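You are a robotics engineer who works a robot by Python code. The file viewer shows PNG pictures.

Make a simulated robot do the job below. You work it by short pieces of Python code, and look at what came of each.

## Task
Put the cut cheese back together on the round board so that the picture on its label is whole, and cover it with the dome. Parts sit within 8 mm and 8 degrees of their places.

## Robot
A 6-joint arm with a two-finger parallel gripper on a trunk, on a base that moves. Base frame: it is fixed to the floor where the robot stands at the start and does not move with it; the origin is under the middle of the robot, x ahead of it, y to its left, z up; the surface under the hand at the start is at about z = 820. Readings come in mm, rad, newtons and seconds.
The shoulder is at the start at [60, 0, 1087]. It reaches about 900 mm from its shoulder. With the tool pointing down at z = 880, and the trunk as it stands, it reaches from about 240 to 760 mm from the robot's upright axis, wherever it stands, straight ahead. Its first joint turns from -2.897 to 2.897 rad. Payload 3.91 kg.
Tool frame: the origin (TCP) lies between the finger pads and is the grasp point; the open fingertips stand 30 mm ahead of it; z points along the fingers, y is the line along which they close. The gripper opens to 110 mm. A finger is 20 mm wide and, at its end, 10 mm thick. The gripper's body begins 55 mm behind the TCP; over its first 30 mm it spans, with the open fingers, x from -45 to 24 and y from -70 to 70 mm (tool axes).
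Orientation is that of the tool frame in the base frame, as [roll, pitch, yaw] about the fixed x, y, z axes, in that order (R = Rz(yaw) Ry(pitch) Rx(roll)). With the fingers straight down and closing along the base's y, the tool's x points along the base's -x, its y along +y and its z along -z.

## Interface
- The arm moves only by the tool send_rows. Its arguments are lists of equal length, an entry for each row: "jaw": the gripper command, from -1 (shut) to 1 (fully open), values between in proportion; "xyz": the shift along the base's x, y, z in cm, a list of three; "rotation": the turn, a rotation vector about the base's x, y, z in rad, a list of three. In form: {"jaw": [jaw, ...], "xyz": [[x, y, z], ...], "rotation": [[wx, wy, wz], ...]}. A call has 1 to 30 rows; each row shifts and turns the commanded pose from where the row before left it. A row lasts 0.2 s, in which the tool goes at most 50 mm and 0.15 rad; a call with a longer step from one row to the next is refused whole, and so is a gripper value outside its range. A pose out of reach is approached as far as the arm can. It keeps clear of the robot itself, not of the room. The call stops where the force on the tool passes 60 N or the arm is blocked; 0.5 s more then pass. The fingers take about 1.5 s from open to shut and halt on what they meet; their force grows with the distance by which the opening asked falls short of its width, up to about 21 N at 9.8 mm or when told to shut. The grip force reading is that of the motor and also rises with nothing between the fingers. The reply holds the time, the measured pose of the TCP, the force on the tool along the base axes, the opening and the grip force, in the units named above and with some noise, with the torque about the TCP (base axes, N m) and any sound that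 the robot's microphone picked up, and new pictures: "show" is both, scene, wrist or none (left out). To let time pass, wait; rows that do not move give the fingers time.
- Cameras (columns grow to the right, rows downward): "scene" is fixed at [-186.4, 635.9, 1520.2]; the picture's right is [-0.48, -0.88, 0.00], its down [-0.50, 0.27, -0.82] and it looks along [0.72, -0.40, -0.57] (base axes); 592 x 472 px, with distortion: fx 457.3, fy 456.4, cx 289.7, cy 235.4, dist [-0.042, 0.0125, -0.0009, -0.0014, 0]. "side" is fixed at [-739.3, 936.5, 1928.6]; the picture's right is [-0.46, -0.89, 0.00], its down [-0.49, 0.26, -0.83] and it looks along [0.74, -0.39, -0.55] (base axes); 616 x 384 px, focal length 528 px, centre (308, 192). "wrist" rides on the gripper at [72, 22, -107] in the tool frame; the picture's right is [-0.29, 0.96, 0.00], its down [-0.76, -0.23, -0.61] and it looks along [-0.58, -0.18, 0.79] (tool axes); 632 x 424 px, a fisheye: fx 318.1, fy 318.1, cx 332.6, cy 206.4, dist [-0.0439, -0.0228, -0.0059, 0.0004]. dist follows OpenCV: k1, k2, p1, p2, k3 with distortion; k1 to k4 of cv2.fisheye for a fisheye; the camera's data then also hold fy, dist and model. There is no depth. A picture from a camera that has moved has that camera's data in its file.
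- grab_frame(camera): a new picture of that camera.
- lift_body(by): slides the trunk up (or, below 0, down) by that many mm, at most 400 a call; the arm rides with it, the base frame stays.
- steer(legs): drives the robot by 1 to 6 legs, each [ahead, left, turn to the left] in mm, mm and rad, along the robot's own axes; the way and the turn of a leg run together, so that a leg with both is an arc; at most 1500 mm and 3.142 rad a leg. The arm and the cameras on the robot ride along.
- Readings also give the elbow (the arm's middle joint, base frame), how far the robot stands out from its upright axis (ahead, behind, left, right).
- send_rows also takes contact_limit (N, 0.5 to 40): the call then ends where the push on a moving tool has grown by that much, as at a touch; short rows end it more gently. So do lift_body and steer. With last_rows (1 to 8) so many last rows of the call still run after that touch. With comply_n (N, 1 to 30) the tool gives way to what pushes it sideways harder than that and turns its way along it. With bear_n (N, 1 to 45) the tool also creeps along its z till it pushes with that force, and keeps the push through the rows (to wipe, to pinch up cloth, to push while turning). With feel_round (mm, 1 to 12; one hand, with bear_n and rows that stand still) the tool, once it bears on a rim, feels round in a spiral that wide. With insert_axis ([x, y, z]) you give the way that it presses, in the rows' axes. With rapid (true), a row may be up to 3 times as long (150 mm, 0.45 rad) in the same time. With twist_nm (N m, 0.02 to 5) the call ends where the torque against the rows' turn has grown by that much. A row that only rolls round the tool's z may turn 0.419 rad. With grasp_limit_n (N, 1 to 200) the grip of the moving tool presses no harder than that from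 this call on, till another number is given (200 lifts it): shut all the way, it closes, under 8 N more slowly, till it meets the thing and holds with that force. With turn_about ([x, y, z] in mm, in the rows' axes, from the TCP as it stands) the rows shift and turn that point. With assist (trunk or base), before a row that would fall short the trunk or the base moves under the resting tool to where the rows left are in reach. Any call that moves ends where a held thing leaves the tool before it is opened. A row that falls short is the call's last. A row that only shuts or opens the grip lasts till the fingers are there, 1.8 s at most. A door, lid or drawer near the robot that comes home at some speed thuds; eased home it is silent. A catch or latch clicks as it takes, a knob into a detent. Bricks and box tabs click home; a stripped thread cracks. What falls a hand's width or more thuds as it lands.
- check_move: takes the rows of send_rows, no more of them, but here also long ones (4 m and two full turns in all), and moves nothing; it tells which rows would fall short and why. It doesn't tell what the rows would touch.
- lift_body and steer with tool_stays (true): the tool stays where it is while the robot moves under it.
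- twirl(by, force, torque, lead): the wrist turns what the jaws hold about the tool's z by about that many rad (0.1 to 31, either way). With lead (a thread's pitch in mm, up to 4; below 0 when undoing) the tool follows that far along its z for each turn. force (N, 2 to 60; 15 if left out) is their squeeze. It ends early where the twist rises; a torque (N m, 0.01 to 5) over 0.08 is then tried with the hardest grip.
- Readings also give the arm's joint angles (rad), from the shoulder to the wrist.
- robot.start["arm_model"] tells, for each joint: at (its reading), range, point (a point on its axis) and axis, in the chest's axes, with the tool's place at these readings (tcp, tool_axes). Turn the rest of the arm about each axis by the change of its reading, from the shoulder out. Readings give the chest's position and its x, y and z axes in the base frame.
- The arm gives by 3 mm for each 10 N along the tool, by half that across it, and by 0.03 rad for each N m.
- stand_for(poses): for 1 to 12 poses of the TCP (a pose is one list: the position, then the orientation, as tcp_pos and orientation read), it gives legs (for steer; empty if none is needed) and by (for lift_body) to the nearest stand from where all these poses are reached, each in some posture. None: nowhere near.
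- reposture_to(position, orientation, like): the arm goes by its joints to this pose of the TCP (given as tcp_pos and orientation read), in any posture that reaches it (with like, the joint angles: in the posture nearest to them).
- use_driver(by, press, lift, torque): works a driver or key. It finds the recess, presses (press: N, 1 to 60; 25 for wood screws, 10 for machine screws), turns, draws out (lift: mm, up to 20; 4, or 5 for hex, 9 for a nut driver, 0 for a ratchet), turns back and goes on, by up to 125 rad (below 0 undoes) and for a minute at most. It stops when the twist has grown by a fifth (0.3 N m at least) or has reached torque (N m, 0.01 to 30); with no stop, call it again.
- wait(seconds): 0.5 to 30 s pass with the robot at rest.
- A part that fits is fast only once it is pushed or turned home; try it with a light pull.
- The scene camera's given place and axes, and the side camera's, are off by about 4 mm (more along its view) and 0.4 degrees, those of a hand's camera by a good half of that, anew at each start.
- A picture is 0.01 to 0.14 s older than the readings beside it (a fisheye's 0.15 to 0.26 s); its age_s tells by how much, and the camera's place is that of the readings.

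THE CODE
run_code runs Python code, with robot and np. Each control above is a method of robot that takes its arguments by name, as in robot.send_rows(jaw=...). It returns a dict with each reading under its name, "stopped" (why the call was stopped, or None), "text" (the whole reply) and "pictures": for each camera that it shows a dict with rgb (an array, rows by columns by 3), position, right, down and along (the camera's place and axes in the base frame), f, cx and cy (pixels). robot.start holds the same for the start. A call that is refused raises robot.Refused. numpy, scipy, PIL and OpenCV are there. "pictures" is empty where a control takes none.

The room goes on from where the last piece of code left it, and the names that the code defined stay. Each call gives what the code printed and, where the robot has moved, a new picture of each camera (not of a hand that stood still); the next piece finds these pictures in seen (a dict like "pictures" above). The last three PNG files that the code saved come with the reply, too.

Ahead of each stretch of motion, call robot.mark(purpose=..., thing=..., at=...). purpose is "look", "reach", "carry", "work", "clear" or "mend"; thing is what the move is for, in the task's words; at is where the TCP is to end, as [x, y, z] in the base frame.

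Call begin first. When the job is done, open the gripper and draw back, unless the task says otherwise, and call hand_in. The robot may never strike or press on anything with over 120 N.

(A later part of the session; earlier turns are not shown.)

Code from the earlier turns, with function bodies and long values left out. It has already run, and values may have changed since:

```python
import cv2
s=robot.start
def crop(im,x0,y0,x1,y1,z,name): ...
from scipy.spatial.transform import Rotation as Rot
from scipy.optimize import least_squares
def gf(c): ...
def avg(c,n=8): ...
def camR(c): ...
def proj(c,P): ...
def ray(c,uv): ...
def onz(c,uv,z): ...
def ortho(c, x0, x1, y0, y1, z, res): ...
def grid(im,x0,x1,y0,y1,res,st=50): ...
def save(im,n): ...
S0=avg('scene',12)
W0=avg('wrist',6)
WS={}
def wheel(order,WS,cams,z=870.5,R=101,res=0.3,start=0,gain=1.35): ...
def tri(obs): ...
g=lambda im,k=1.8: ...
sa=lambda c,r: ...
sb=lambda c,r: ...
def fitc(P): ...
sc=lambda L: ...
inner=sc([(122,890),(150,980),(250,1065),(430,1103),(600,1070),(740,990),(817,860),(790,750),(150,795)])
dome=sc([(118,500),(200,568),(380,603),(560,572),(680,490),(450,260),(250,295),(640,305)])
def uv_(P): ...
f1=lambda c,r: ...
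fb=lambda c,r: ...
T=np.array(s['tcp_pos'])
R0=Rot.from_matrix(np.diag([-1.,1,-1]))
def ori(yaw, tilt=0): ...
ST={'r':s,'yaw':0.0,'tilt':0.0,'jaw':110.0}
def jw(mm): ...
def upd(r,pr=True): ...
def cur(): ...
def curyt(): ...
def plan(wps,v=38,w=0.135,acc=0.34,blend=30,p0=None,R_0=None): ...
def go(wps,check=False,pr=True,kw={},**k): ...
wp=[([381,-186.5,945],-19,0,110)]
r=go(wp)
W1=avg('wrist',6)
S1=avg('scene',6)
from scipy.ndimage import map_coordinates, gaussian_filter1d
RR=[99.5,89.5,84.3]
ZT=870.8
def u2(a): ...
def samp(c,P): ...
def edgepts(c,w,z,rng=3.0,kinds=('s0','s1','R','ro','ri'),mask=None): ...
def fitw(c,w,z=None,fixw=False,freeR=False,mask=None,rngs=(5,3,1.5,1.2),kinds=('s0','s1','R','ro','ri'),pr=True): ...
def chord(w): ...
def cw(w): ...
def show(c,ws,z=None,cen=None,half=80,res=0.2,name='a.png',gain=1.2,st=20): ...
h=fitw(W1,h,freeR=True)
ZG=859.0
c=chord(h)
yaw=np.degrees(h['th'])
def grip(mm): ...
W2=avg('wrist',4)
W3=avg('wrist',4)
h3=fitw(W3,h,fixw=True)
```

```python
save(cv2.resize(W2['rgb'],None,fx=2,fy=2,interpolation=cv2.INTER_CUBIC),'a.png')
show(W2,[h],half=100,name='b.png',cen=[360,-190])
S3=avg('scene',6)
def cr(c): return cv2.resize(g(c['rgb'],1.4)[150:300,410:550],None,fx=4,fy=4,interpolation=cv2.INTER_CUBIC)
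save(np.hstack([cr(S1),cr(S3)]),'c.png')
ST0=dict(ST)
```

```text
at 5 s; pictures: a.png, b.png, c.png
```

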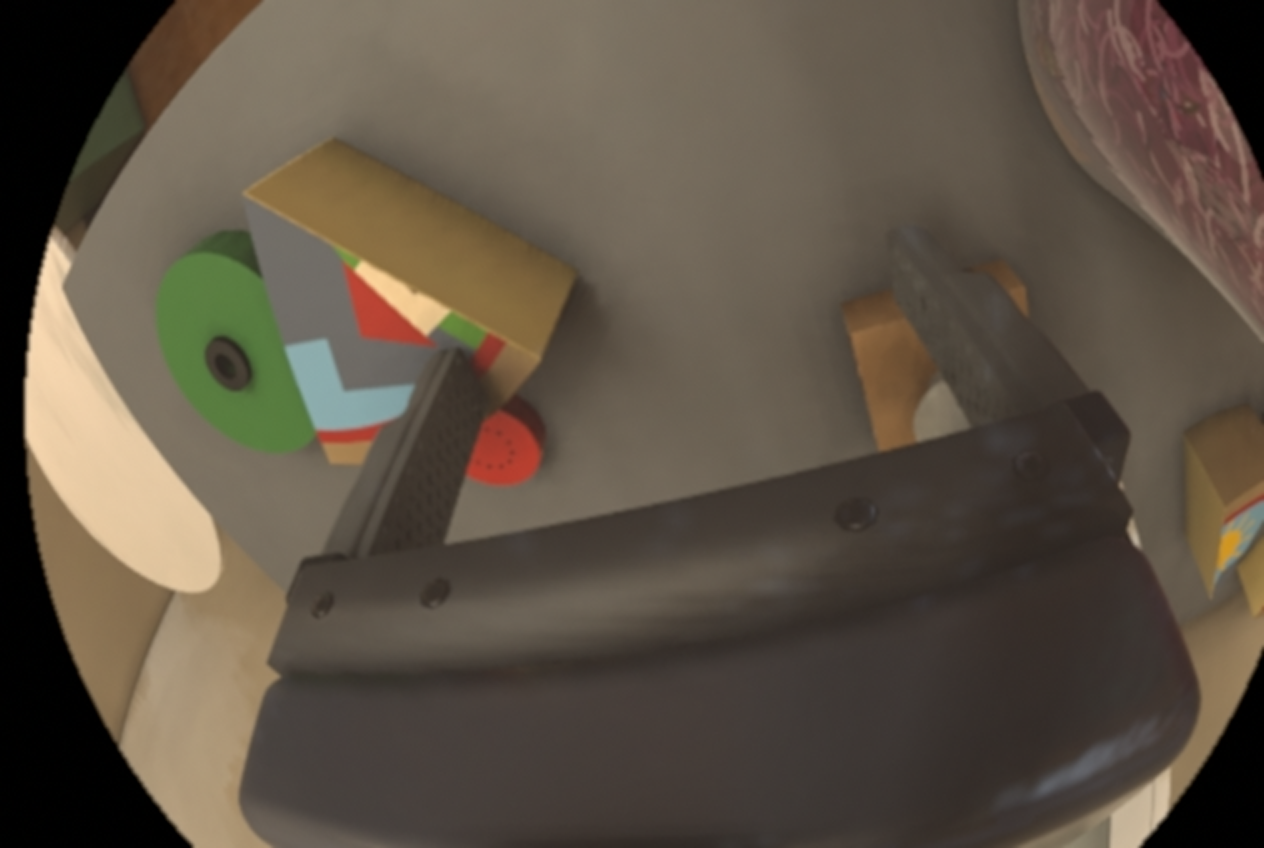

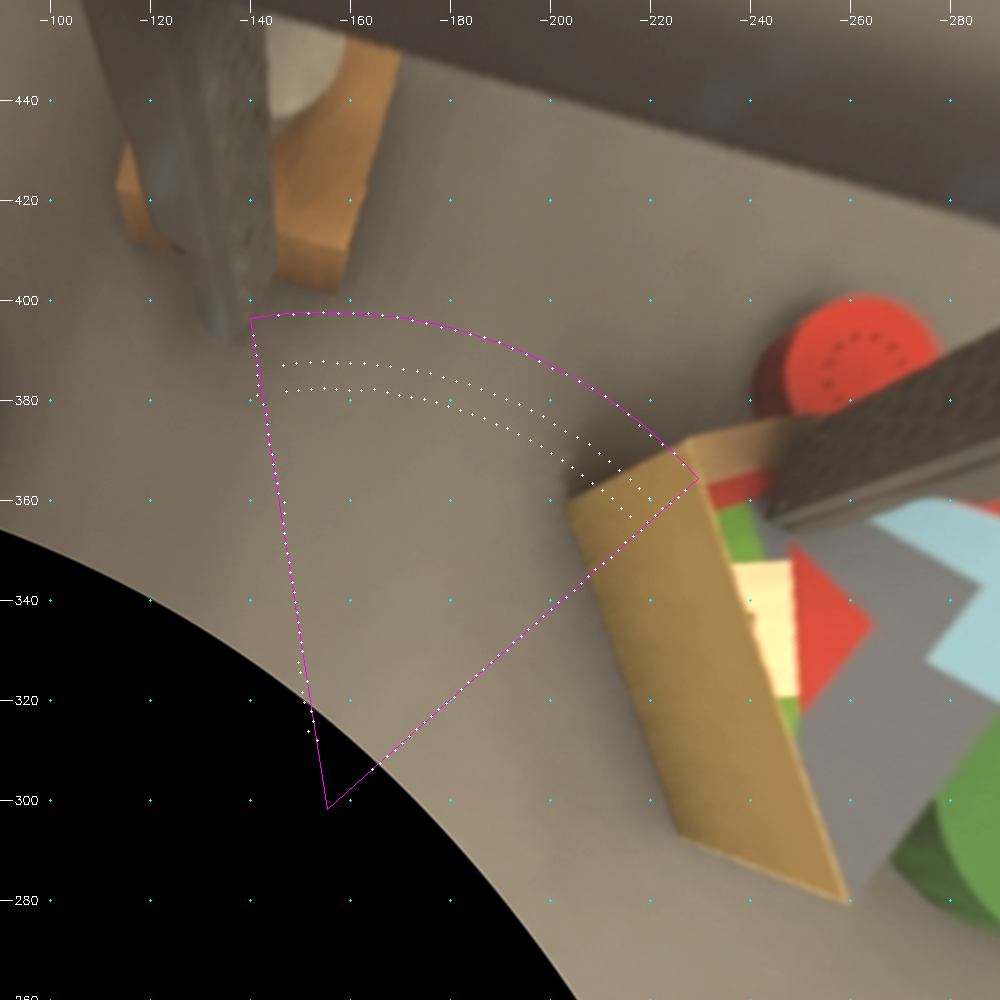

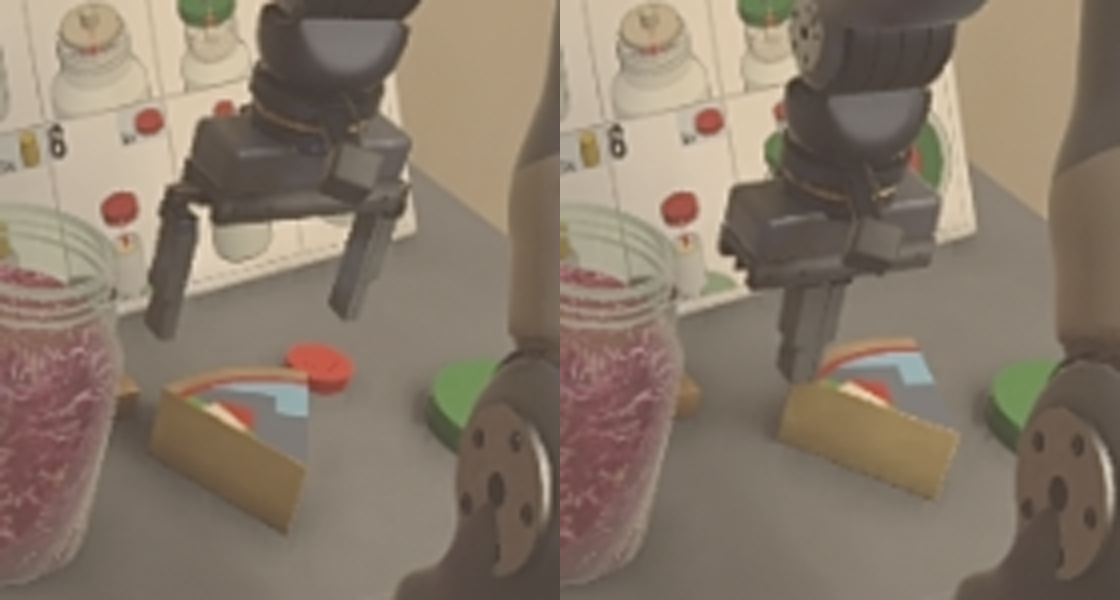

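```python
class Halt(Exception): pass
def go(wps,check=False,pr=True,kw={},touch=False,**k):
    rows,K=plan(wps,**k); n=len(rows['jaw'])
    if check:
        print(n,'rows',robot.check_move(**{a:b[:30] for a,b in rows.items()})['text']); return
    for i in range(0,n,30):
        r=robot.send_rows(**{a:b[i:i+30] for a,b in rows.items()},**kw)
        if r['stopped']: break
    ST['yaw'],ST['tilt'],ST['jaw']=K[3],K[4],K[5]
    upd(r,pr)
    known=('time_s','tcp_pos','orientation','contact_force','ft_torque','grip_width','gripper_force','joint angles','elbow','joints allow','trunk travel','robot x','stands out','chest ','stops so far')
    ex=[l for l in r['text'].split('\n') if not l.startswith(known)]
    if ex: print('>>',ex)
    if r['stopped'] and not touch: raise Halt(r['stopped'])
    return r
h3=dict(ap=np.array([295.,-230]),th=np.radians(-5.5),w=h['w']); h3=fitw(W3,h3,fixw=True)
c=chord(h3); p,_=cur()
robot.mark(purpose='mend',thing='cheese wedge with the roof',at=[c[0],c[1],868])
go([([p[0],p[1],925],-19.6,0,0.1),([c[0],c[1],935],np.degrees(h3['th']),0,110)],v=22,blend=12)
r=robot.send_rows(jaw=[1.0],xyz=[[0,0,0]],rotation=[[0,0,0]]) if ST['r']['grip_width']<108 else ST['r']; upd(r)
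W4=avg('wrist',4); h4=fitw(W4,h3,fixw=True); show(W4,[h4],half=100)
```

```text
ap [ 294.5 -230.1] th -6.1 w 57.11 R [99.5 89.5 84.3] n {'s0': 24, 's1': 40, 'R': 23, 'ro': 30, 'ri': 31} mad 0.14 chord [ 381.4 -239.4]
t 7.0 tcp [382.1, -240.9, 932.7] ori [-3.141, -0.003, 3.035] F [-0.3, 0.0, 0.9] T [-0.02, -0.04, -0.02] w 110.1 0.0 q [0.642, 0.628, 0.0, 1.742, -0.002, 0.773, -0.534] stop None
t 7.0 tcp [382.1, -240.9, 932.7] ori [-3.141, -0.003, 3.035] F [-0.3, 0.0, 0.9] T [-0.02, -0.04, -0.02] w 110.1 0.0 q [0.642, 0.628, 0.0, 1.742, -0.002, 0.773, -0.534] stop None
ap [ 293.8 -226.9] th 353.76 w 57.11 R [99.5 89.5 84.3] n {'s0': 42, 's1': 39, 'R': 31, 'ro': 31, 'ri': 31} mad 0.1 chord [ 380.7 -236.4]
at 7 s; pictures: scene, wrist, side, a.png
```

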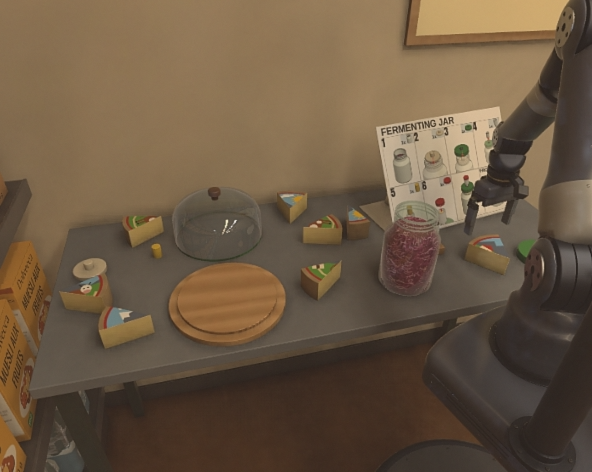

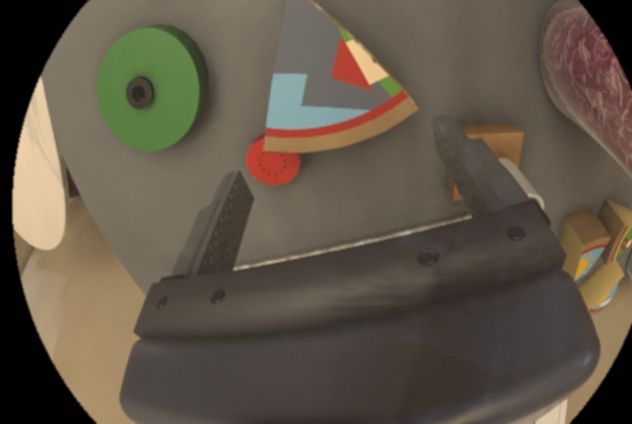

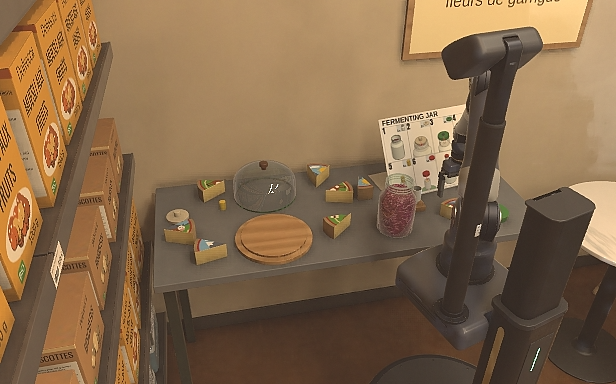

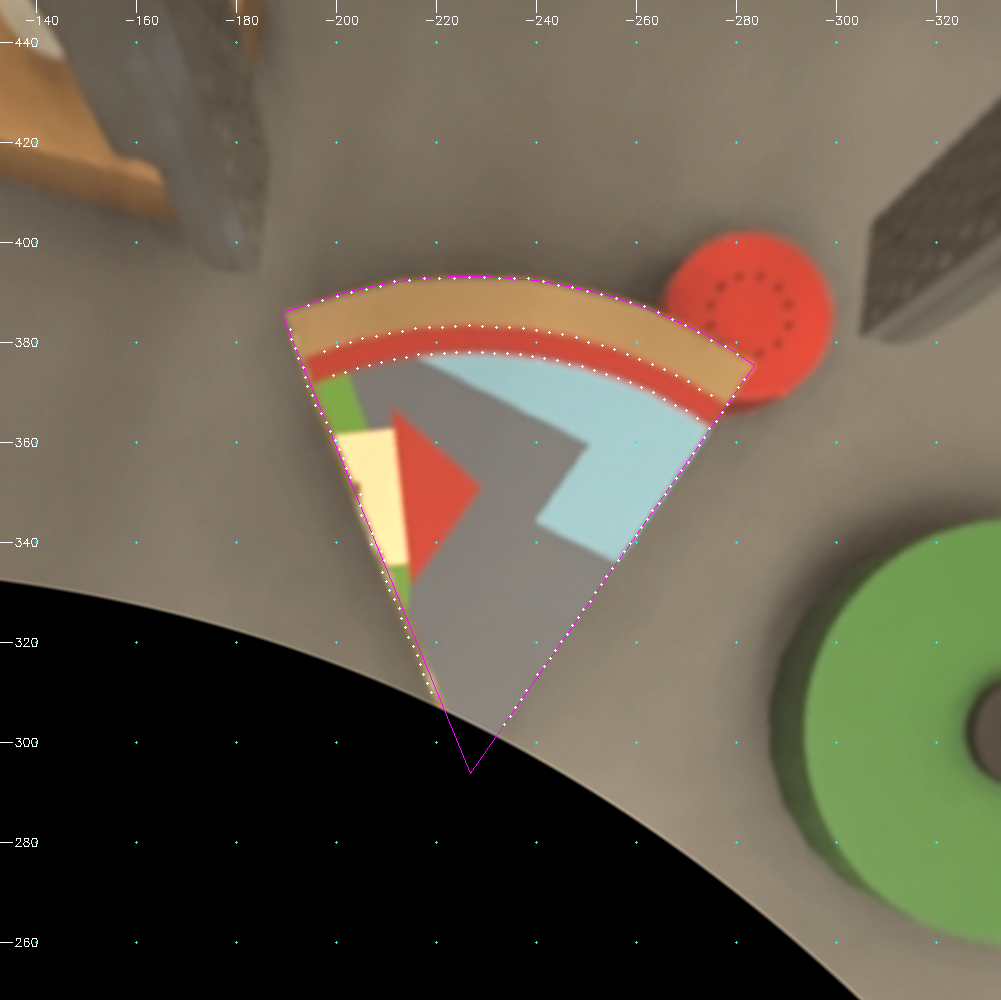

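```python
def wrap(a,ref): return ref+(a-ref+180)%360-180
def descend(w,z,flip=0,tilt=0,off=0.0,op=None):
    c=chord(w)+off*u2(w['th']); yaw=wrap(np.degrees(w['th'])+180*flip,ST['yaw']); op=op or ST['jaw']
    p,_=cur()
    if p[2]>ZT+30+14:
        return go([([c[0],c[1],ZT+30+8],yaw,tilt,op),([c[0],c[1],z],yaw,tilt,op)],v=20,blend=5,kw=dict(contact_limit=8))
    return go([([c[0],c[1],z],yaw,tilt,op)],v=20,kw=dict(contact_limit=8))
def intool(w,z=None):
    p,R=cur(); 
    ap=R.inv().apply(np.r_[w['ap'],w['z'] if z is None else z]-p); d=R.inv().apply(np.r_[u2(w['th']),0]); ch=R.inv().apply(np.r_[chord(w),w['z']]-p)
    print('in tool: apex',ap.round(1),'chord',ch.round(1),'dir',d.round(3)); return ap,d
robot.mark(purpose='reach',thing='cheese wedge with the roof',at=[*chord(h4),865])
descend(h4,865)
W5=avg('wrist',4); h5=fitw(W5,h4,fixw=True); intool(h5); show(W5,[h5])
```

```text
t 10.7 tcp [379.4, -237.1, 865.0] ori [-3.139, -0.002, 3.033] F [-0.1, -0.1, 0.6] T [0.01, 0.01, 0.0] w 110.1 0.1 q [0.637, 0.782, 0.0, 1.768, -0.003, 0.592, -0.527] stop None
ap [ 293.8 -228.8] th -5.98 w 57.11 R [99.5 89.5 84.3] n {'s0': 41, 's1': 43, 'R': 31, 'ro': 31, 'ri': 31} mad 0.1 chord [ 380.7 -237.9]
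in tool: apex [86.  -1.1 -5.6] chord [-1.4 -0.7 -5.8] dir [-1.     0.004 -0.002]
at 11 s; pictures: scene, wrist, side, a.png
```

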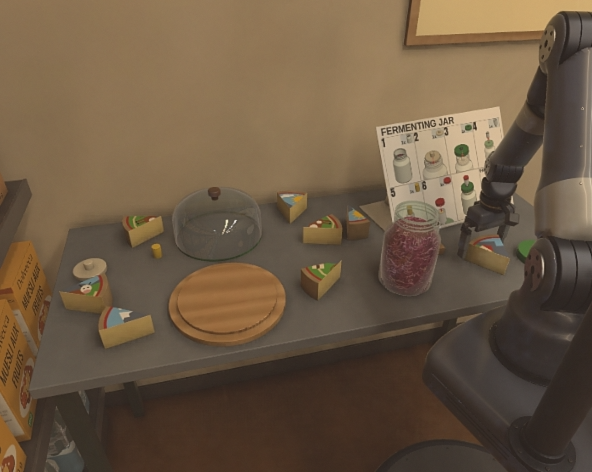

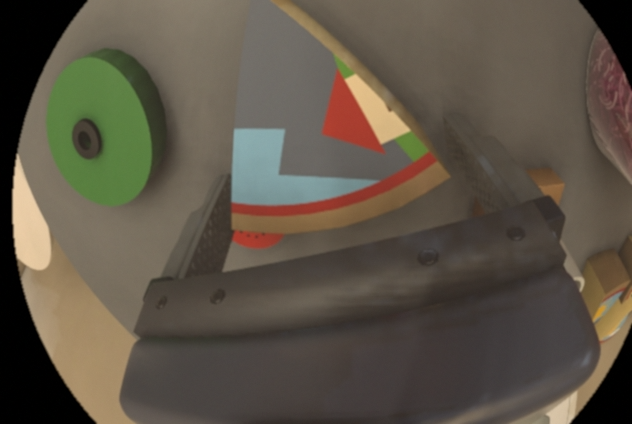

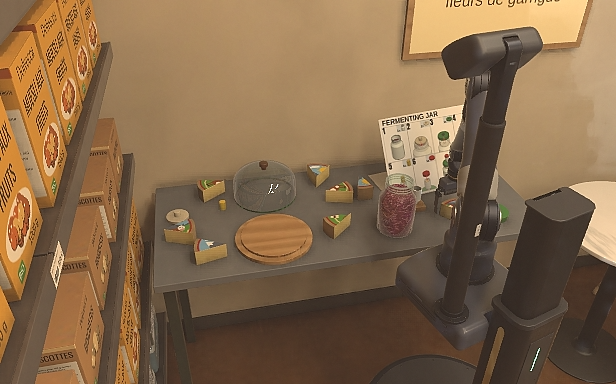

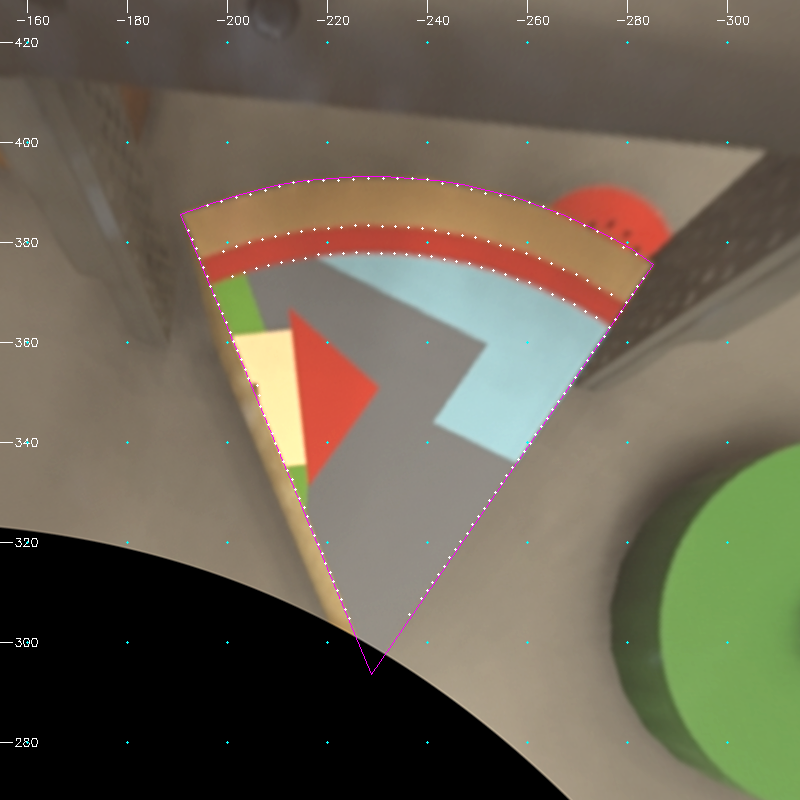

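```python
grip(0)
W6=avg('wrist',4); h6=fitw(W6,h5,fixw=True); intool(h6)
assert abs(ST['r']['grip_width']-cw(h6))<6
p,_=cur(); G0=(p.copy(),cur()[1])
robot.mark(purpose='carry',thing='cheese wedge with the roof',at=[545,480,883])
go([([p[0],p[1],905],ST['yaw'],0,0)],v=20)
W7=avg('wrist',4)
save(np.hstack([W6['rgb'],W7['rgb']]),'a.png')
```

```text
t 11.7 tcp [379.5, -236.8, 864.7] ori [-3.14, -0.002, 3.034] F [0.6, -0.2, 0.0] T [-0.01, -0.05, 0.01] w 95.1 20.8 q [0.637, 0.784, 0.0, 1.768, -0.003, 0.592, -0.527] stop None
ap [ 293.9 -228.6] th -4.97 w 57.11 R [99.5 89.5 84.3] n {'s0': 39, 's1': 42, 'R': 30, 'ro': 31, 'ri': 31} mad 0.2 chord [ 381.  -236.2]
in tool: apex [86.  -1.1 -5.9] chord [-1.4  0.7 -6.1] dir [-1.     0.021 -0.002]
t 13.0 tcp [380.1, -237.2, 905.4] ori [-3.14, -0.002, 3.034] F [-0.1, -0.2, -2.3] T [0.0, -0.06, 0.01] w 95.1 20.9 q [0.639, 0.681, 0.0, 1.77, -0.002, 0.691, -0.529] stop None
at 13 s; pictures: scene, wrist, side, a.png
```

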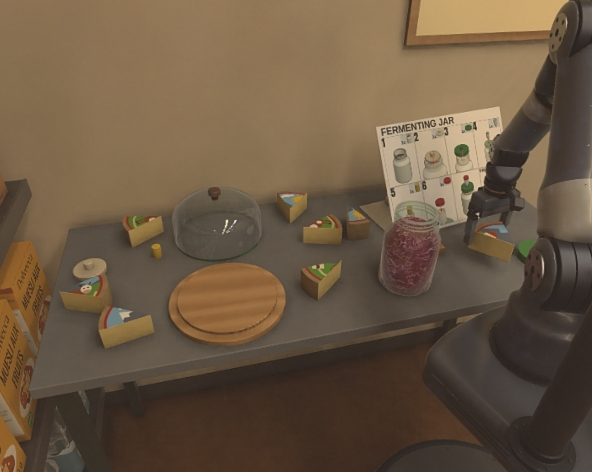

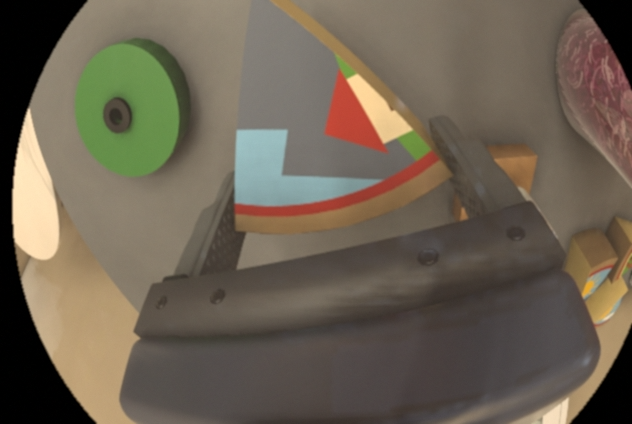

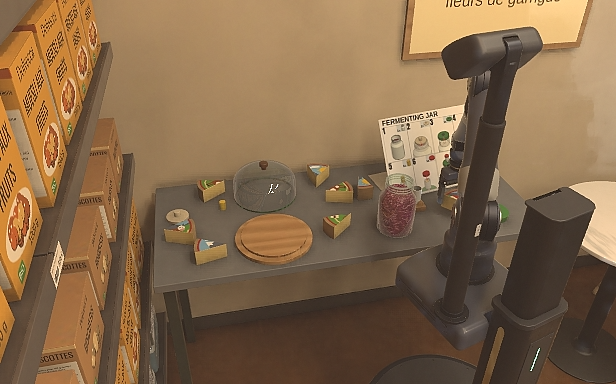

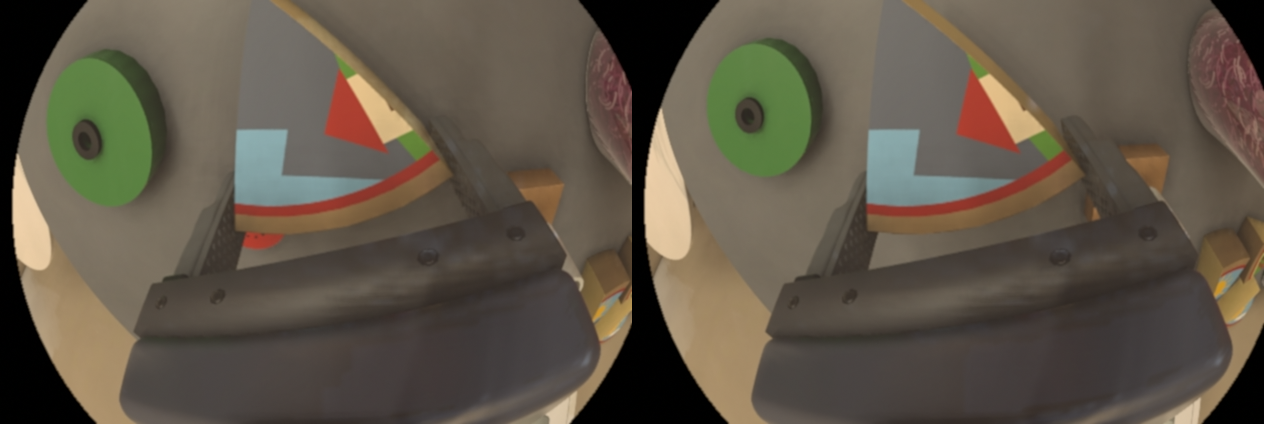

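```python
def corners(w,z=None):
    z=z or w.get('z',ZT); return np.array([np.r_[w['ap'],z]]+[np.r_[w['ap']+RR[0]*u2(w['th']+sg*w['w']/2),z] for sg in(-1,1)])
Sraw={k:S0[k].copy() for k in('position','right','down','along')}
CAL=[]
def addcal(Simg,k,wtrue):
    ws=fitw(Simg,dict(WS[k],w=wtrue['w']),fixw=True,rngs=(4,3,2.5),kinds=('s0','s1','ro','ri'))
    for P,Q in zip(corners(wtrue),corners(ws)): CAL.append((P,proj(Simg,Q)))
addcal(S0,'H',h)
CAL+= [(np.array([402.5,-299.5,831]),np.array(sa(549,102))),(T+[-10,55,-30],np.array(fb(515,928))),(T+[10,-55,-30],np.array(fb(658,856)))]
def calS():
    def mk(x):
        c=dict(S0); M=Rot.from_rotvec(x[:3]); c.update(position=Sraw['position']+x[3:],**{k:M.apply(Sraw[k]) for k in('right','down','along')}); return c
    f=least_squares(lambda x:np.r_[np.concatenate([(proj(mk(x),P)-uv)/.5 for P,uv in CAL]),x[:3]/.007,x[3:]/4],np.zeros(6),loss='soft_l1')
    print('cal',np.degrees(f.x[:3]).round(2),f.x[3:].round(1),'res px',(f.fun[:-6]*.5).round(1)); return mk(f.x)
SC=calS()
WC={}
for k,w in WS.items():
    Q=np.array([onz(SC,proj(S0,P),ZT)[0] for P in corners(w,870.5)])
    w2=dict(ap=Q[0,:2],th=np.arctan2(*((Q[1]+Q[2])/2-Q[0])[1::-1]),w=w['w']+np.radians(1)); print(k,end=' ')
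    WC[k]=fitw(SC,w2,rngs=(3,2.5),kinds=('s0','s1','ro','ri'))
print(sum(np.degrees(w['w']) for w in WC.values()))
print('board',fitc(onz(SC,inner,837)),'dome',fitc(onz(SC,dome,821)))
print('edge',uv_(onz(SC,[(31,390),(250,350),(480,307)],820)),'mast',onz(SC,sa(815,1130),925).round(0))
print('wall',uv_(onz(SC,[f1(400,305),f1(780,228),f1(1100,160)],0)))
save(np.vstack([np.hstack([show(SC,[WC[k]],res=.4,name=None) for k in r_]) for r_ in('ABCD','EFGH')]),'a.png')
wp=[([392,-215,1090],0,0,0),([450,130,1090],45,0,0),([548,478,975],78,0,0)]
go(wp,check=True,blend=70,v=45)
```

```text
ap [ 311.  -152.4] th -21.05 w 57.11 R [99.5 89.5 84.3] n {'s0': 23, 's1': 37, 'ro': 13, 'ri': 24} mad 0.41 chord [ 392.5 -183.8]
cal [-0.07  0.43 -0.2 ] [-3.6 -0.1  2.5] res px [ 0.7  0.3 -0.4 -0.1  0.   0.4  0.   0.3  0.2 -0.5 -0.5 -0.3]
A ap [518.2 558. ] th 67.69 w 40.81 R [99.5 89.5 84.3] n {'s0': 27, 's1': 44, 'ro': 21, 'ri': 21} mad 0.33 chord [553.6 644.3]
B ap [680.9 712.4] th -104.11 w 48.34 R [99.5 89.5 84.3] n {'s0': 30, 's1': 27, 'ro': 26, 'ri': 25} mad 0.32 chord [658.7 624.4]
C ap [872.4 435.2] th 85.78 w 47.17 R [99.5 89.5 84.3] n {'s0': 4, 's1': 42, 'ro': 19, 'ri': 24} mad 0.33 chord [879.1 526.1]
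D ap [737.8 119.3] th -33.14 w 49.45 R [99.5 89.5 84.3] n {'s0': 13, 's1': 30, 'ro': 0, 'ri': 14} mad 0.35 chord [813.5  69.8]
E ap [644.5 130.8] th -102.69 w 42.3 R [99.5 89.5 84.3] n {'s0': 30, 's1': 10, 'ro': 9, 'ri': 22} mad 0.36 chord [624.1  40.2]
F ap [683.4 -37. ] th 163.19 w 33.46 R [99.5 89.5 84.3] n {'s0': 28, 's1': 38, 'ro': 0, 'ri': 18} mad 0.36 chord [592.2  -9.4]
G ap [482.5 122.8] th 97.14 w 37.11 R [99.5 89.5 84.3] n {'s0': 18, 's1': 41, 'ro': 19, 'ri': 19} mad 0.22 chord [470.8 216.4]
H ap [ 299.2 -155.2] th -20.35 w 57.9 R [99.5 89.5 84.3] n {'s0': 23, 's1': 38, 'ro': 14, 'ri': 25} mad 0.37 chord [ 380.9 -185.4]
356.53719016952124
board (array([531.9, 389.4, 108.7]), np.float64(1.0)) dome (array([784.3, 310.2, 115.6]), np.float64(1.2))
edge [[894. 261.]
 [490. 262.]
 [-25. 259.]] mast [[-62. 157. 925.]]
wall [[954. 818.]
 [540. 822.]
 [160. 829.]]
Traceback (most recent call last):
  File "code17", line 26, in <module>
    save(np.vstack([np.hstack([show(SC,[WC[k]],res=.4,name=None) for k in r_]) for r_ in('ABCD','EFGH')]),'a.png')
         ~~~~~~~~~^^^^^^^^^^^^^^^^^^^^^^^^^^^^^^^^^^^^^^^^^^^^^^^^^^^^^^^^^^^^^^^^^^^^^^^^^^^^^^^^^^^^^^^
ValueError: all the input array dimensions except for the concatenation axis must match exactly, but along dimension 1, the array at index 0 has size 1600 and the array at index 1 has size 1601
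at 13 s; pictures: none, as the robot has not moved
```

```python
BC=np.array([531.9,389.4]); PHI=78.0
q=BC+(88+1.5)*u2(np.radians(PHI))
wp=[([392,-215,1090],0,0,0),([450,130,1090],45,0,0),([q[0],q[1],965],PHI,0,0)]
go(wp,check=True,blend=70,v=45)
robot.mark(purpose='carry',thing='cheese wedge with the roof',at=[q[0],q[1],882])
go(wp,blend=70,v=45)
W8=avg('wrist',5)
im=ortho(W8,BC[0]-160,BC[0]+160,BC[1]-160,BC[1]+160,837,.3); save(grid(im,BC[0]-160,BC[0]+160,BC[1]-160,BC[1]+160,.3,20),'a.png')
```

```text
23 rows every row is in reach
t 18.8 tcp [552.3, 478.7, 965.5] ori [3.135, 0.006, -1.783] F [-0.6, -0.7, -3.4] T [0.07, 0.0, -0.01] w 95.1 21.4 q [-0.77, 1.34, 0.0, 0.223, 0.009, 1.574, -0.592] stop None
at 19 s; pictures: scene, wrist, side, a.png
```

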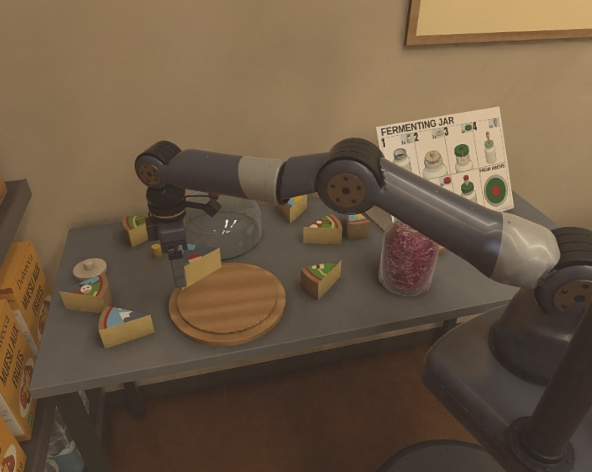

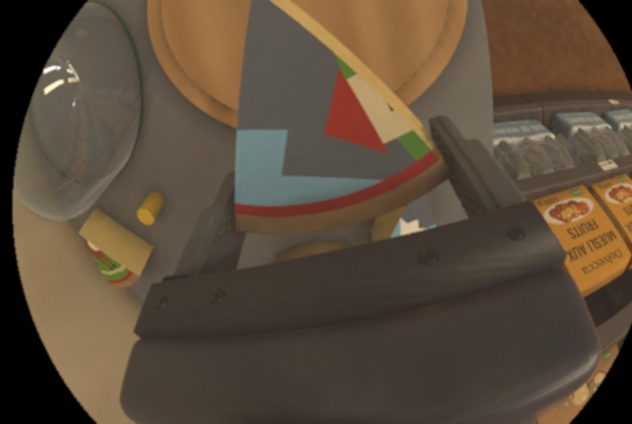

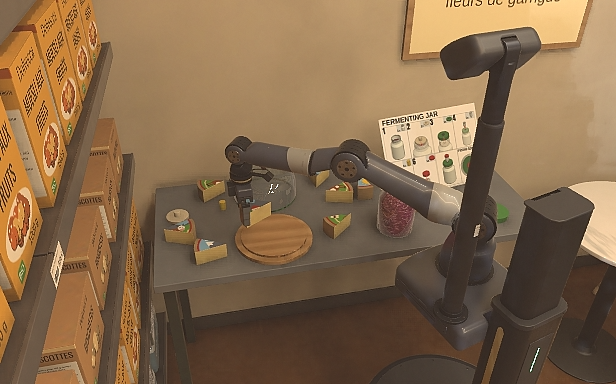

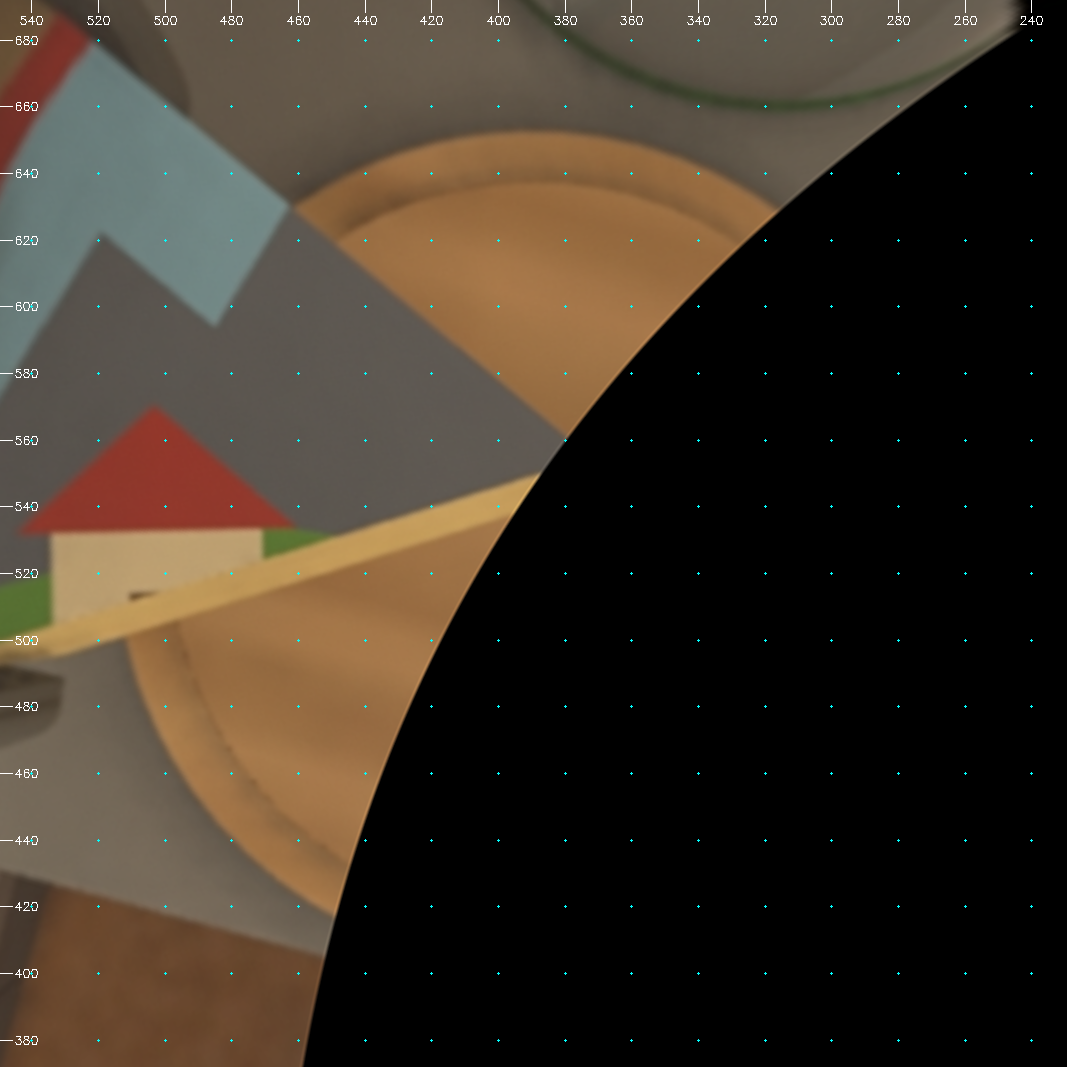

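```python
def circpts(c,cen,R,z,angs,rng=4,thr=3,mode='abs'):
    out=[]
    for a in np.radians(angs):
        ts=np.arange(-rng-1,rng+1.01,.1)
        acc=0; okk=True
        for da in np.linspace(-.015,.015,5):
            P=np.c_[np.array(cen)+(R+ts)[:,None]*u2(a+da),np.full(len(ts),z)]
            v,ok=samp(c,P); acc=acc+v/5; okk&=ok.all()
        if not okk: continue
        d=gaussian_filter1d(acc,4,axis=0,order=1)*10
        gs=-d[:,0] if mode=='dark' else np.linalg.norm(d,axis=1)
        i=np.argmax(gs[8:-8])+8
        if gs[i]>thr and 8<i<len(ts)-9: out.append(np.array(cen)+(R+ts[i])*u2(a))
    return np.array(out)
def fitc2(P,x0):
    r=least_squares(lambda p:np.hypot(P[:,0]-p[0],P[:,1]-p[1])-p[2],x0,loss='cauchy',f_scale=.4); return r.x.round(1),np.median(abs(r.fun)).round(2),len(P)
angs=list(range(-30,33,2))+list(range(106,148,2))
for z in (834,837,840):
    print(z,'disc',fitc2(circpts(W8,[531,388],108,z,angs,mode='dark'),[531,388,108]),'rim',fitc2(circpts(W8,[531,388],125,z-5,angs),[531,388,125]))
p,R=cur(); hz=p[2]+6.1
d=p[:2]-G0[0][:2]; dy=np.radians(ST['yaw'])-h4['th']
def held(wg,G):
    p,R=cur(); M=R*G[1].inv(); ap=p+M.apply(np.r_[wg['ap'],wg['z']]-G[0]); dv=M.apply(np.r_[u2(wg['th']),0])
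    return dict(ap=ap[:2],th=np.arctan2(dv[1],dv[0]),w=wg['w'],z=p[2]+wg['z']-G[0][2])
hh=held(h6,G0); print(hh); hf=fitw(W8,hh,z=hh['z'],fixw=True,rngs=(2,1.5))
```

```text
834 disc (array([528.4, 388.7, 110.3]), np.float64(0.11), 39) rim (array([534.3, 388.6, 123.2]), np.float64(0.22), 44)
837 disc (array([527.9, 388.9, 109.2]), np.float64(0.12), 46) rim (array([527.9, 389.1, 127.5]), np.float64(0.03), 33)
840 disc (array([527.5, 389. , 108. ]), np.float64(0.12), 52) rim (array([527.5, 389.4, 126.2]), np.float64(0.04), 41)
{'ap': array([535.27734296, 394.35466   ]), 'th': np.float64(1.379461647305844), 'w': np.float64(0.9967999200628752), 'z': np.float64(971.5999999999999)}
ap [530.8 393.9] th 72.97 w 57.11 R [99.5 89.5 84.3] n {'s0': 12, 's1': 21, 'R': 27, 'ro': 29, 'ri': 29} mad 0.14 chord [556.4 477.5]
at 19 s; pictures: none, as the robot has not moved
```

```python
a=show(W8,[hh,hf],z=hh['z'],name=None,gain=1.5)
save(a,'a.png'); save(np.hstack([W7['rgb'],W8['rgb'],(W7['rgb']//2+W8['rgb']//2)]),'b.png')
print(W8['position'],W8['along'],p+R.apply([72,22,-107]),R.apply([-.58,-.18,.79]))
```

```text
[ 514.6  411.9 1071.2] [ 0.2885  0.5387 -0.7916] [ 516.18415554  412.17270673 1072.20878609] [ 0.29402138  0.53480752 -0.78767528]
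at 19 s; pictures: a.png, b.png
```

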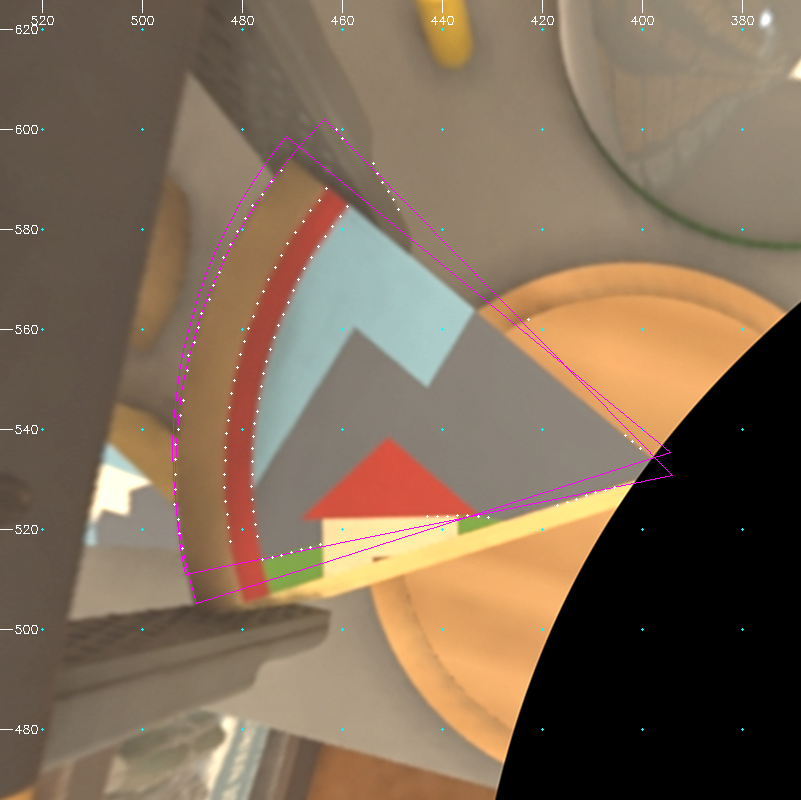

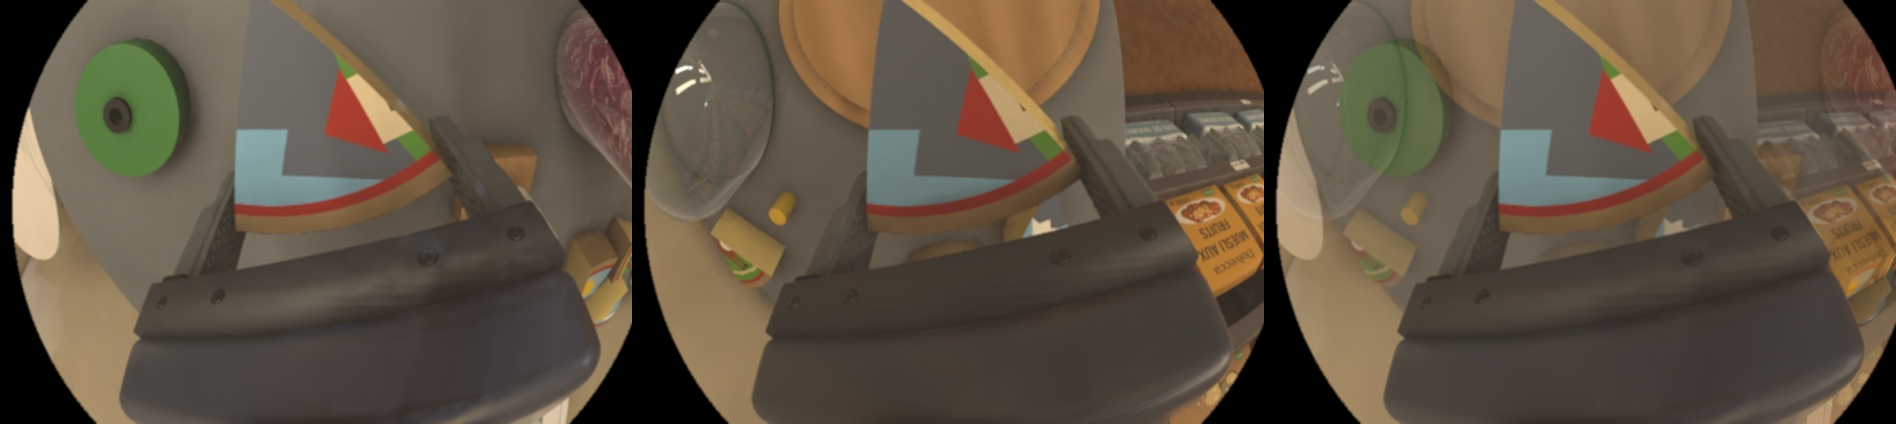

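```python
rr=robot.grab_frame(camera='wrist'); print([k for k in rr.keys()])
_T=np.array(s['tcp_pos']); _R=Rot.from_euler('xyz',s['orientation']); _w=s['pictures']['wrist']
CP=_R.inv().apply(_w['position']-_T); CR=_R.inv()*Rot.from_matrix(camR(_w).T); print(CP,CR.as_matrix().T.round(3))
def look(n=4):
    W=avg('wrist',n); R=Rot.from_matrix(camR(W).T)*CR.inv(); p=W['position']-R.apply(CP)
    ST['r']=dict(ST['r'],tcp_pos=p.round(2).tolist(),orientation=R.as_euler('xyz').round(4).tolist()); print('settled',ST['r']['tcp_pos'],ST['r']['orientation']); return W
W8=look(6)
hh=held(h6,G0); hf=fitw(W8,hh,z=hh['z'],fixw=True,rngs=(2,1.5)); print(hh)
print('disc',fitc2(circpts(W8,[528,389],109,838,angs,mode='dark'),[531,388,108]))
```

```text
['stopped', 'text', 'taken', 'pictures']
[  71.49176567   20.16671362 -105.31197037] [[-0.289  0.957  0.   ]
 [-0.761 -0.23  -0.607]
 [-0.581 -0.175  0.795]]
settled [548.67, 478.55, 966.29] [3.1342, 0.0077, -1.7813]
ap [530.5 393.4] th 78.99 w 57.11 R [99.5 89.5 84.3] n {'s0': 45, 's1': 27, 'R': 30, 'ro': 31, 'ri': 31} mad 0.16 chord [547.2 479.2]
{'ap': array([531.79349311, 394.16600025]), 'th': np.float64(1.3811602272136223), 'w': np.float64(0.9967999200628752), 'z': np.float64(972.3899999999999)}
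disc (array([527.6, 388.8, 109. ]), np.float64(0.16), 52)
at 19 s; pictures: none, as the robot has not moved
```

```python
for i in range(5):
    rr=robot.grab_frame(camera='wrist'); c=rr['pictures']['wrist']; print(c['position'],c['along'],c['right'])
print(rr['text'],rr['taken'])
for W,pp,oo in[(W0,s['tcp_pos'],s['orientation']),(W1,[380.2,-186.3,943.6],[3.138,-0.005,2.808]),(W4,[382.1,-240.9,932.7],[-3.141,-0.003,3.035]),(W5,[379.4,-237.1,865.0],[-3.139,-0.002,3.033]),(W6,[379.5,-236.8,864.7],[-3.14,-0.002,3.034]),(W7,[380.1,-237.2,905.4],[-3.14,-0.002,3.034]),(W8,[552.3,478.7,965.5],[3.135,0.006,-1.783])]:
    R=Rot.from_euler('xyz',oo); print(R.inv().apply(W['position']-pp).round(1),R.inv().apply(W['along']).round(3),R.inv().apply(W['right']).round(3))
```

```text
[ 514.6  411.9 1071.2] [ 0.2885  0.5387 -0.7916] [-0.8758  0.4826  0.0092]
[ 514.6  411.9 1071.2] [ 0.2885  0.5387 -0.7916] [-0.8758  0.4826  0.0092]
[ 514.6  411.9 1071.2] [ 0.2885  0.5387 -0.7916] [-0.8758  0.4826  0.0092]
[ 514.6  411.9 1071.2] [ 0.2885  0.5387 -0.7916] [-0.8758  0.4826  0.0092]
[ 514.6  411.9 1071.2] [ 0.2885  0.5387 -0.7916] [-0.8758  0.4826  0.0092]
taken 
[  71.5   20.2 -105.3] [-0.581 -0.175  0.795] [-0.289  0.957  0.   ]
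[  71.6   20.8 -106.8] [-0.583 -0.175  0.794] [-0.289  0.957 -0.001]
[  71.3   21.8 -105.3] [-0.582 -0.178  0.794] [-0.291  0.957  0.   ]
[  71.3   20.5 -106.2] [-0.582 -0.176  0.794] [-0.289  0.957  0.   ]
[  71.3   20.7 -106.2] [-0.581 -0.177  0.794] [-0.289  0.957  0.001]
[  74.7   20.7 -105.9] [-0.582 -0.176  0.794] [-0.291  0.957 -0.001]
[  72.6   23.5 -106. ] [-0.583 -0.174  0.794] [-0.287  0.958 -0.001]
at 19 s; pictures: none, as the robot has not moved
```

```python
AM=s['arm_model']
def fk(q,chest=(1.4,-.1,1086.9),axes=None):
    P=np.array(AM['tcp'],float); M=np.array(AM['tool_axes'],float).T
    for j in range(6,-1,-1):
        ax=np.array(AM['axis'][j],float)
        if not ax.any(): continue
        Rj=Rot.from_rotvec(ax/np.linalg.norm(ax)*(q[j]-AM['at'][j])); pt=np.array(AM['point'][j]); P=pt+Rj.apply(P-pt); M=Rj.as_matrix()@M
    A=np.eye(3) if axes is None else np.array(axes).T
    return np.array(chest)+A@P,A@M
CPn=np.array([71.6,21.2,-106.1])
for W,pp,q in[(W0,s['tcp_pos'],s['joint angles']),(W1,[380.2,-186.3,943.6],[0.532,0.545,0.0,1.841,0.005,0.759,-0.202]),(W4,[382.1,-240.9,932.7],[0.642,0.628,0.0,1.742,-0.002,0.773,-0.534]),(W5,[379.4,-237.1,865.0],[0.637,0.782,0.0,1.768,-0.003,0.592,-0.527]),(W6,[379.5,-236.8,864.7],[0.637,0.784,0.0,1.768,-0.003,0.592,-0.527]),(W7,[380.1,-237.2,905.4],[0.639,0.681,0.0,1.77,-0.002,0.691,-0.529]),(W8,[552.3,478.7,965.5],[-0.77,1.34,0.0,0.223,0.009,1.574,-0.592])]:
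    R=Rot.from_matrix(camR(W).T)*CR.inv(); pc=W['position']-R.apply(CPn); pf=fk(q)[0]
    print('read',pp,'cam-read',(pc-pp).round(1),'fk-read',(pf-pp).round(1),'cam-fk',(pc-pf).round(1))
for W in(W0,W1,W4,W5,W6,W7):
    print(fitc2(circpts(W,[303,-380],51,840,range(0,360,5),rng=8,thr=6),[303,-380,51]))
save(np.hstack([show(W,[],z=840,cen=[303,-380],half=70,res=.4,name=None)[:350,:350] for W in(W0,W4,W6,W7)]),'a.png')
```

```text
read [436.2, -154.6, 1067.5] cam-read [ 0.1 -1.  -0.8] fk-read [ 0.4 -1.4  0.4] cam-fk [-0.3  0.4 -1.2]
read [380.2, -186.3, 943.6] cam-read [ 0.1 -0.4  0.8] fk-read [ 0.7 -1.4  0.4] cam-fk [-0.6  1.1  0.5]
read [382.1, -240.9, 932.7] cam-read [ 0.4  0.3 -0.7] fk-read [ 0.6 -0.3 -0. ] cam-fk [-0.3  0.6 -0.6]
read [379.4, -237.1, 865.0] cam-read [ 0.4 -0.8  0.2] fk-read [1.  0.1 1. ] cam-fk [-0.6 -0.9 -0.8]
read [379.5, -236.8, 864.7] cam-read [ 0.3 -0.7  0.2] fk-read [0.5 0.1 0.5] cam-fk [-0.2 -0.8 -0.3]
read [380.1, -237.2, 905.4] cam-read [-3.  -0.3 -0.1] fk-read [-0.9  0.2  0.4] cam-fk [-2.  -0.5 -0.5]
read [552.3, 478.7, 965.5] cam-read [-2.6 -0.3 -0. ] fk-read [-1.2 -1.   1.9] cam-fk [-1.4  0.8 -1.9]
(array([ 296.3, -360.2,   55. ]), np.float64(0.14), 10)
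(array([ 299.5, -359.4,   50.7]), np.float64(0.18), 19)
(array([ 300. , -359.3,   50.4]), np.float64(0.1), 18)
(array([ 300.1, -361.5,   50.5]), np.float64(0.15), 21)
(array([ 300.5, -360. ,   50.3]), np.float64(0.18), 19)
(array([ 298.4, -363.5,   51.2]), np.float64(0.11), 23)
at 19 s; pictures: a.png
```

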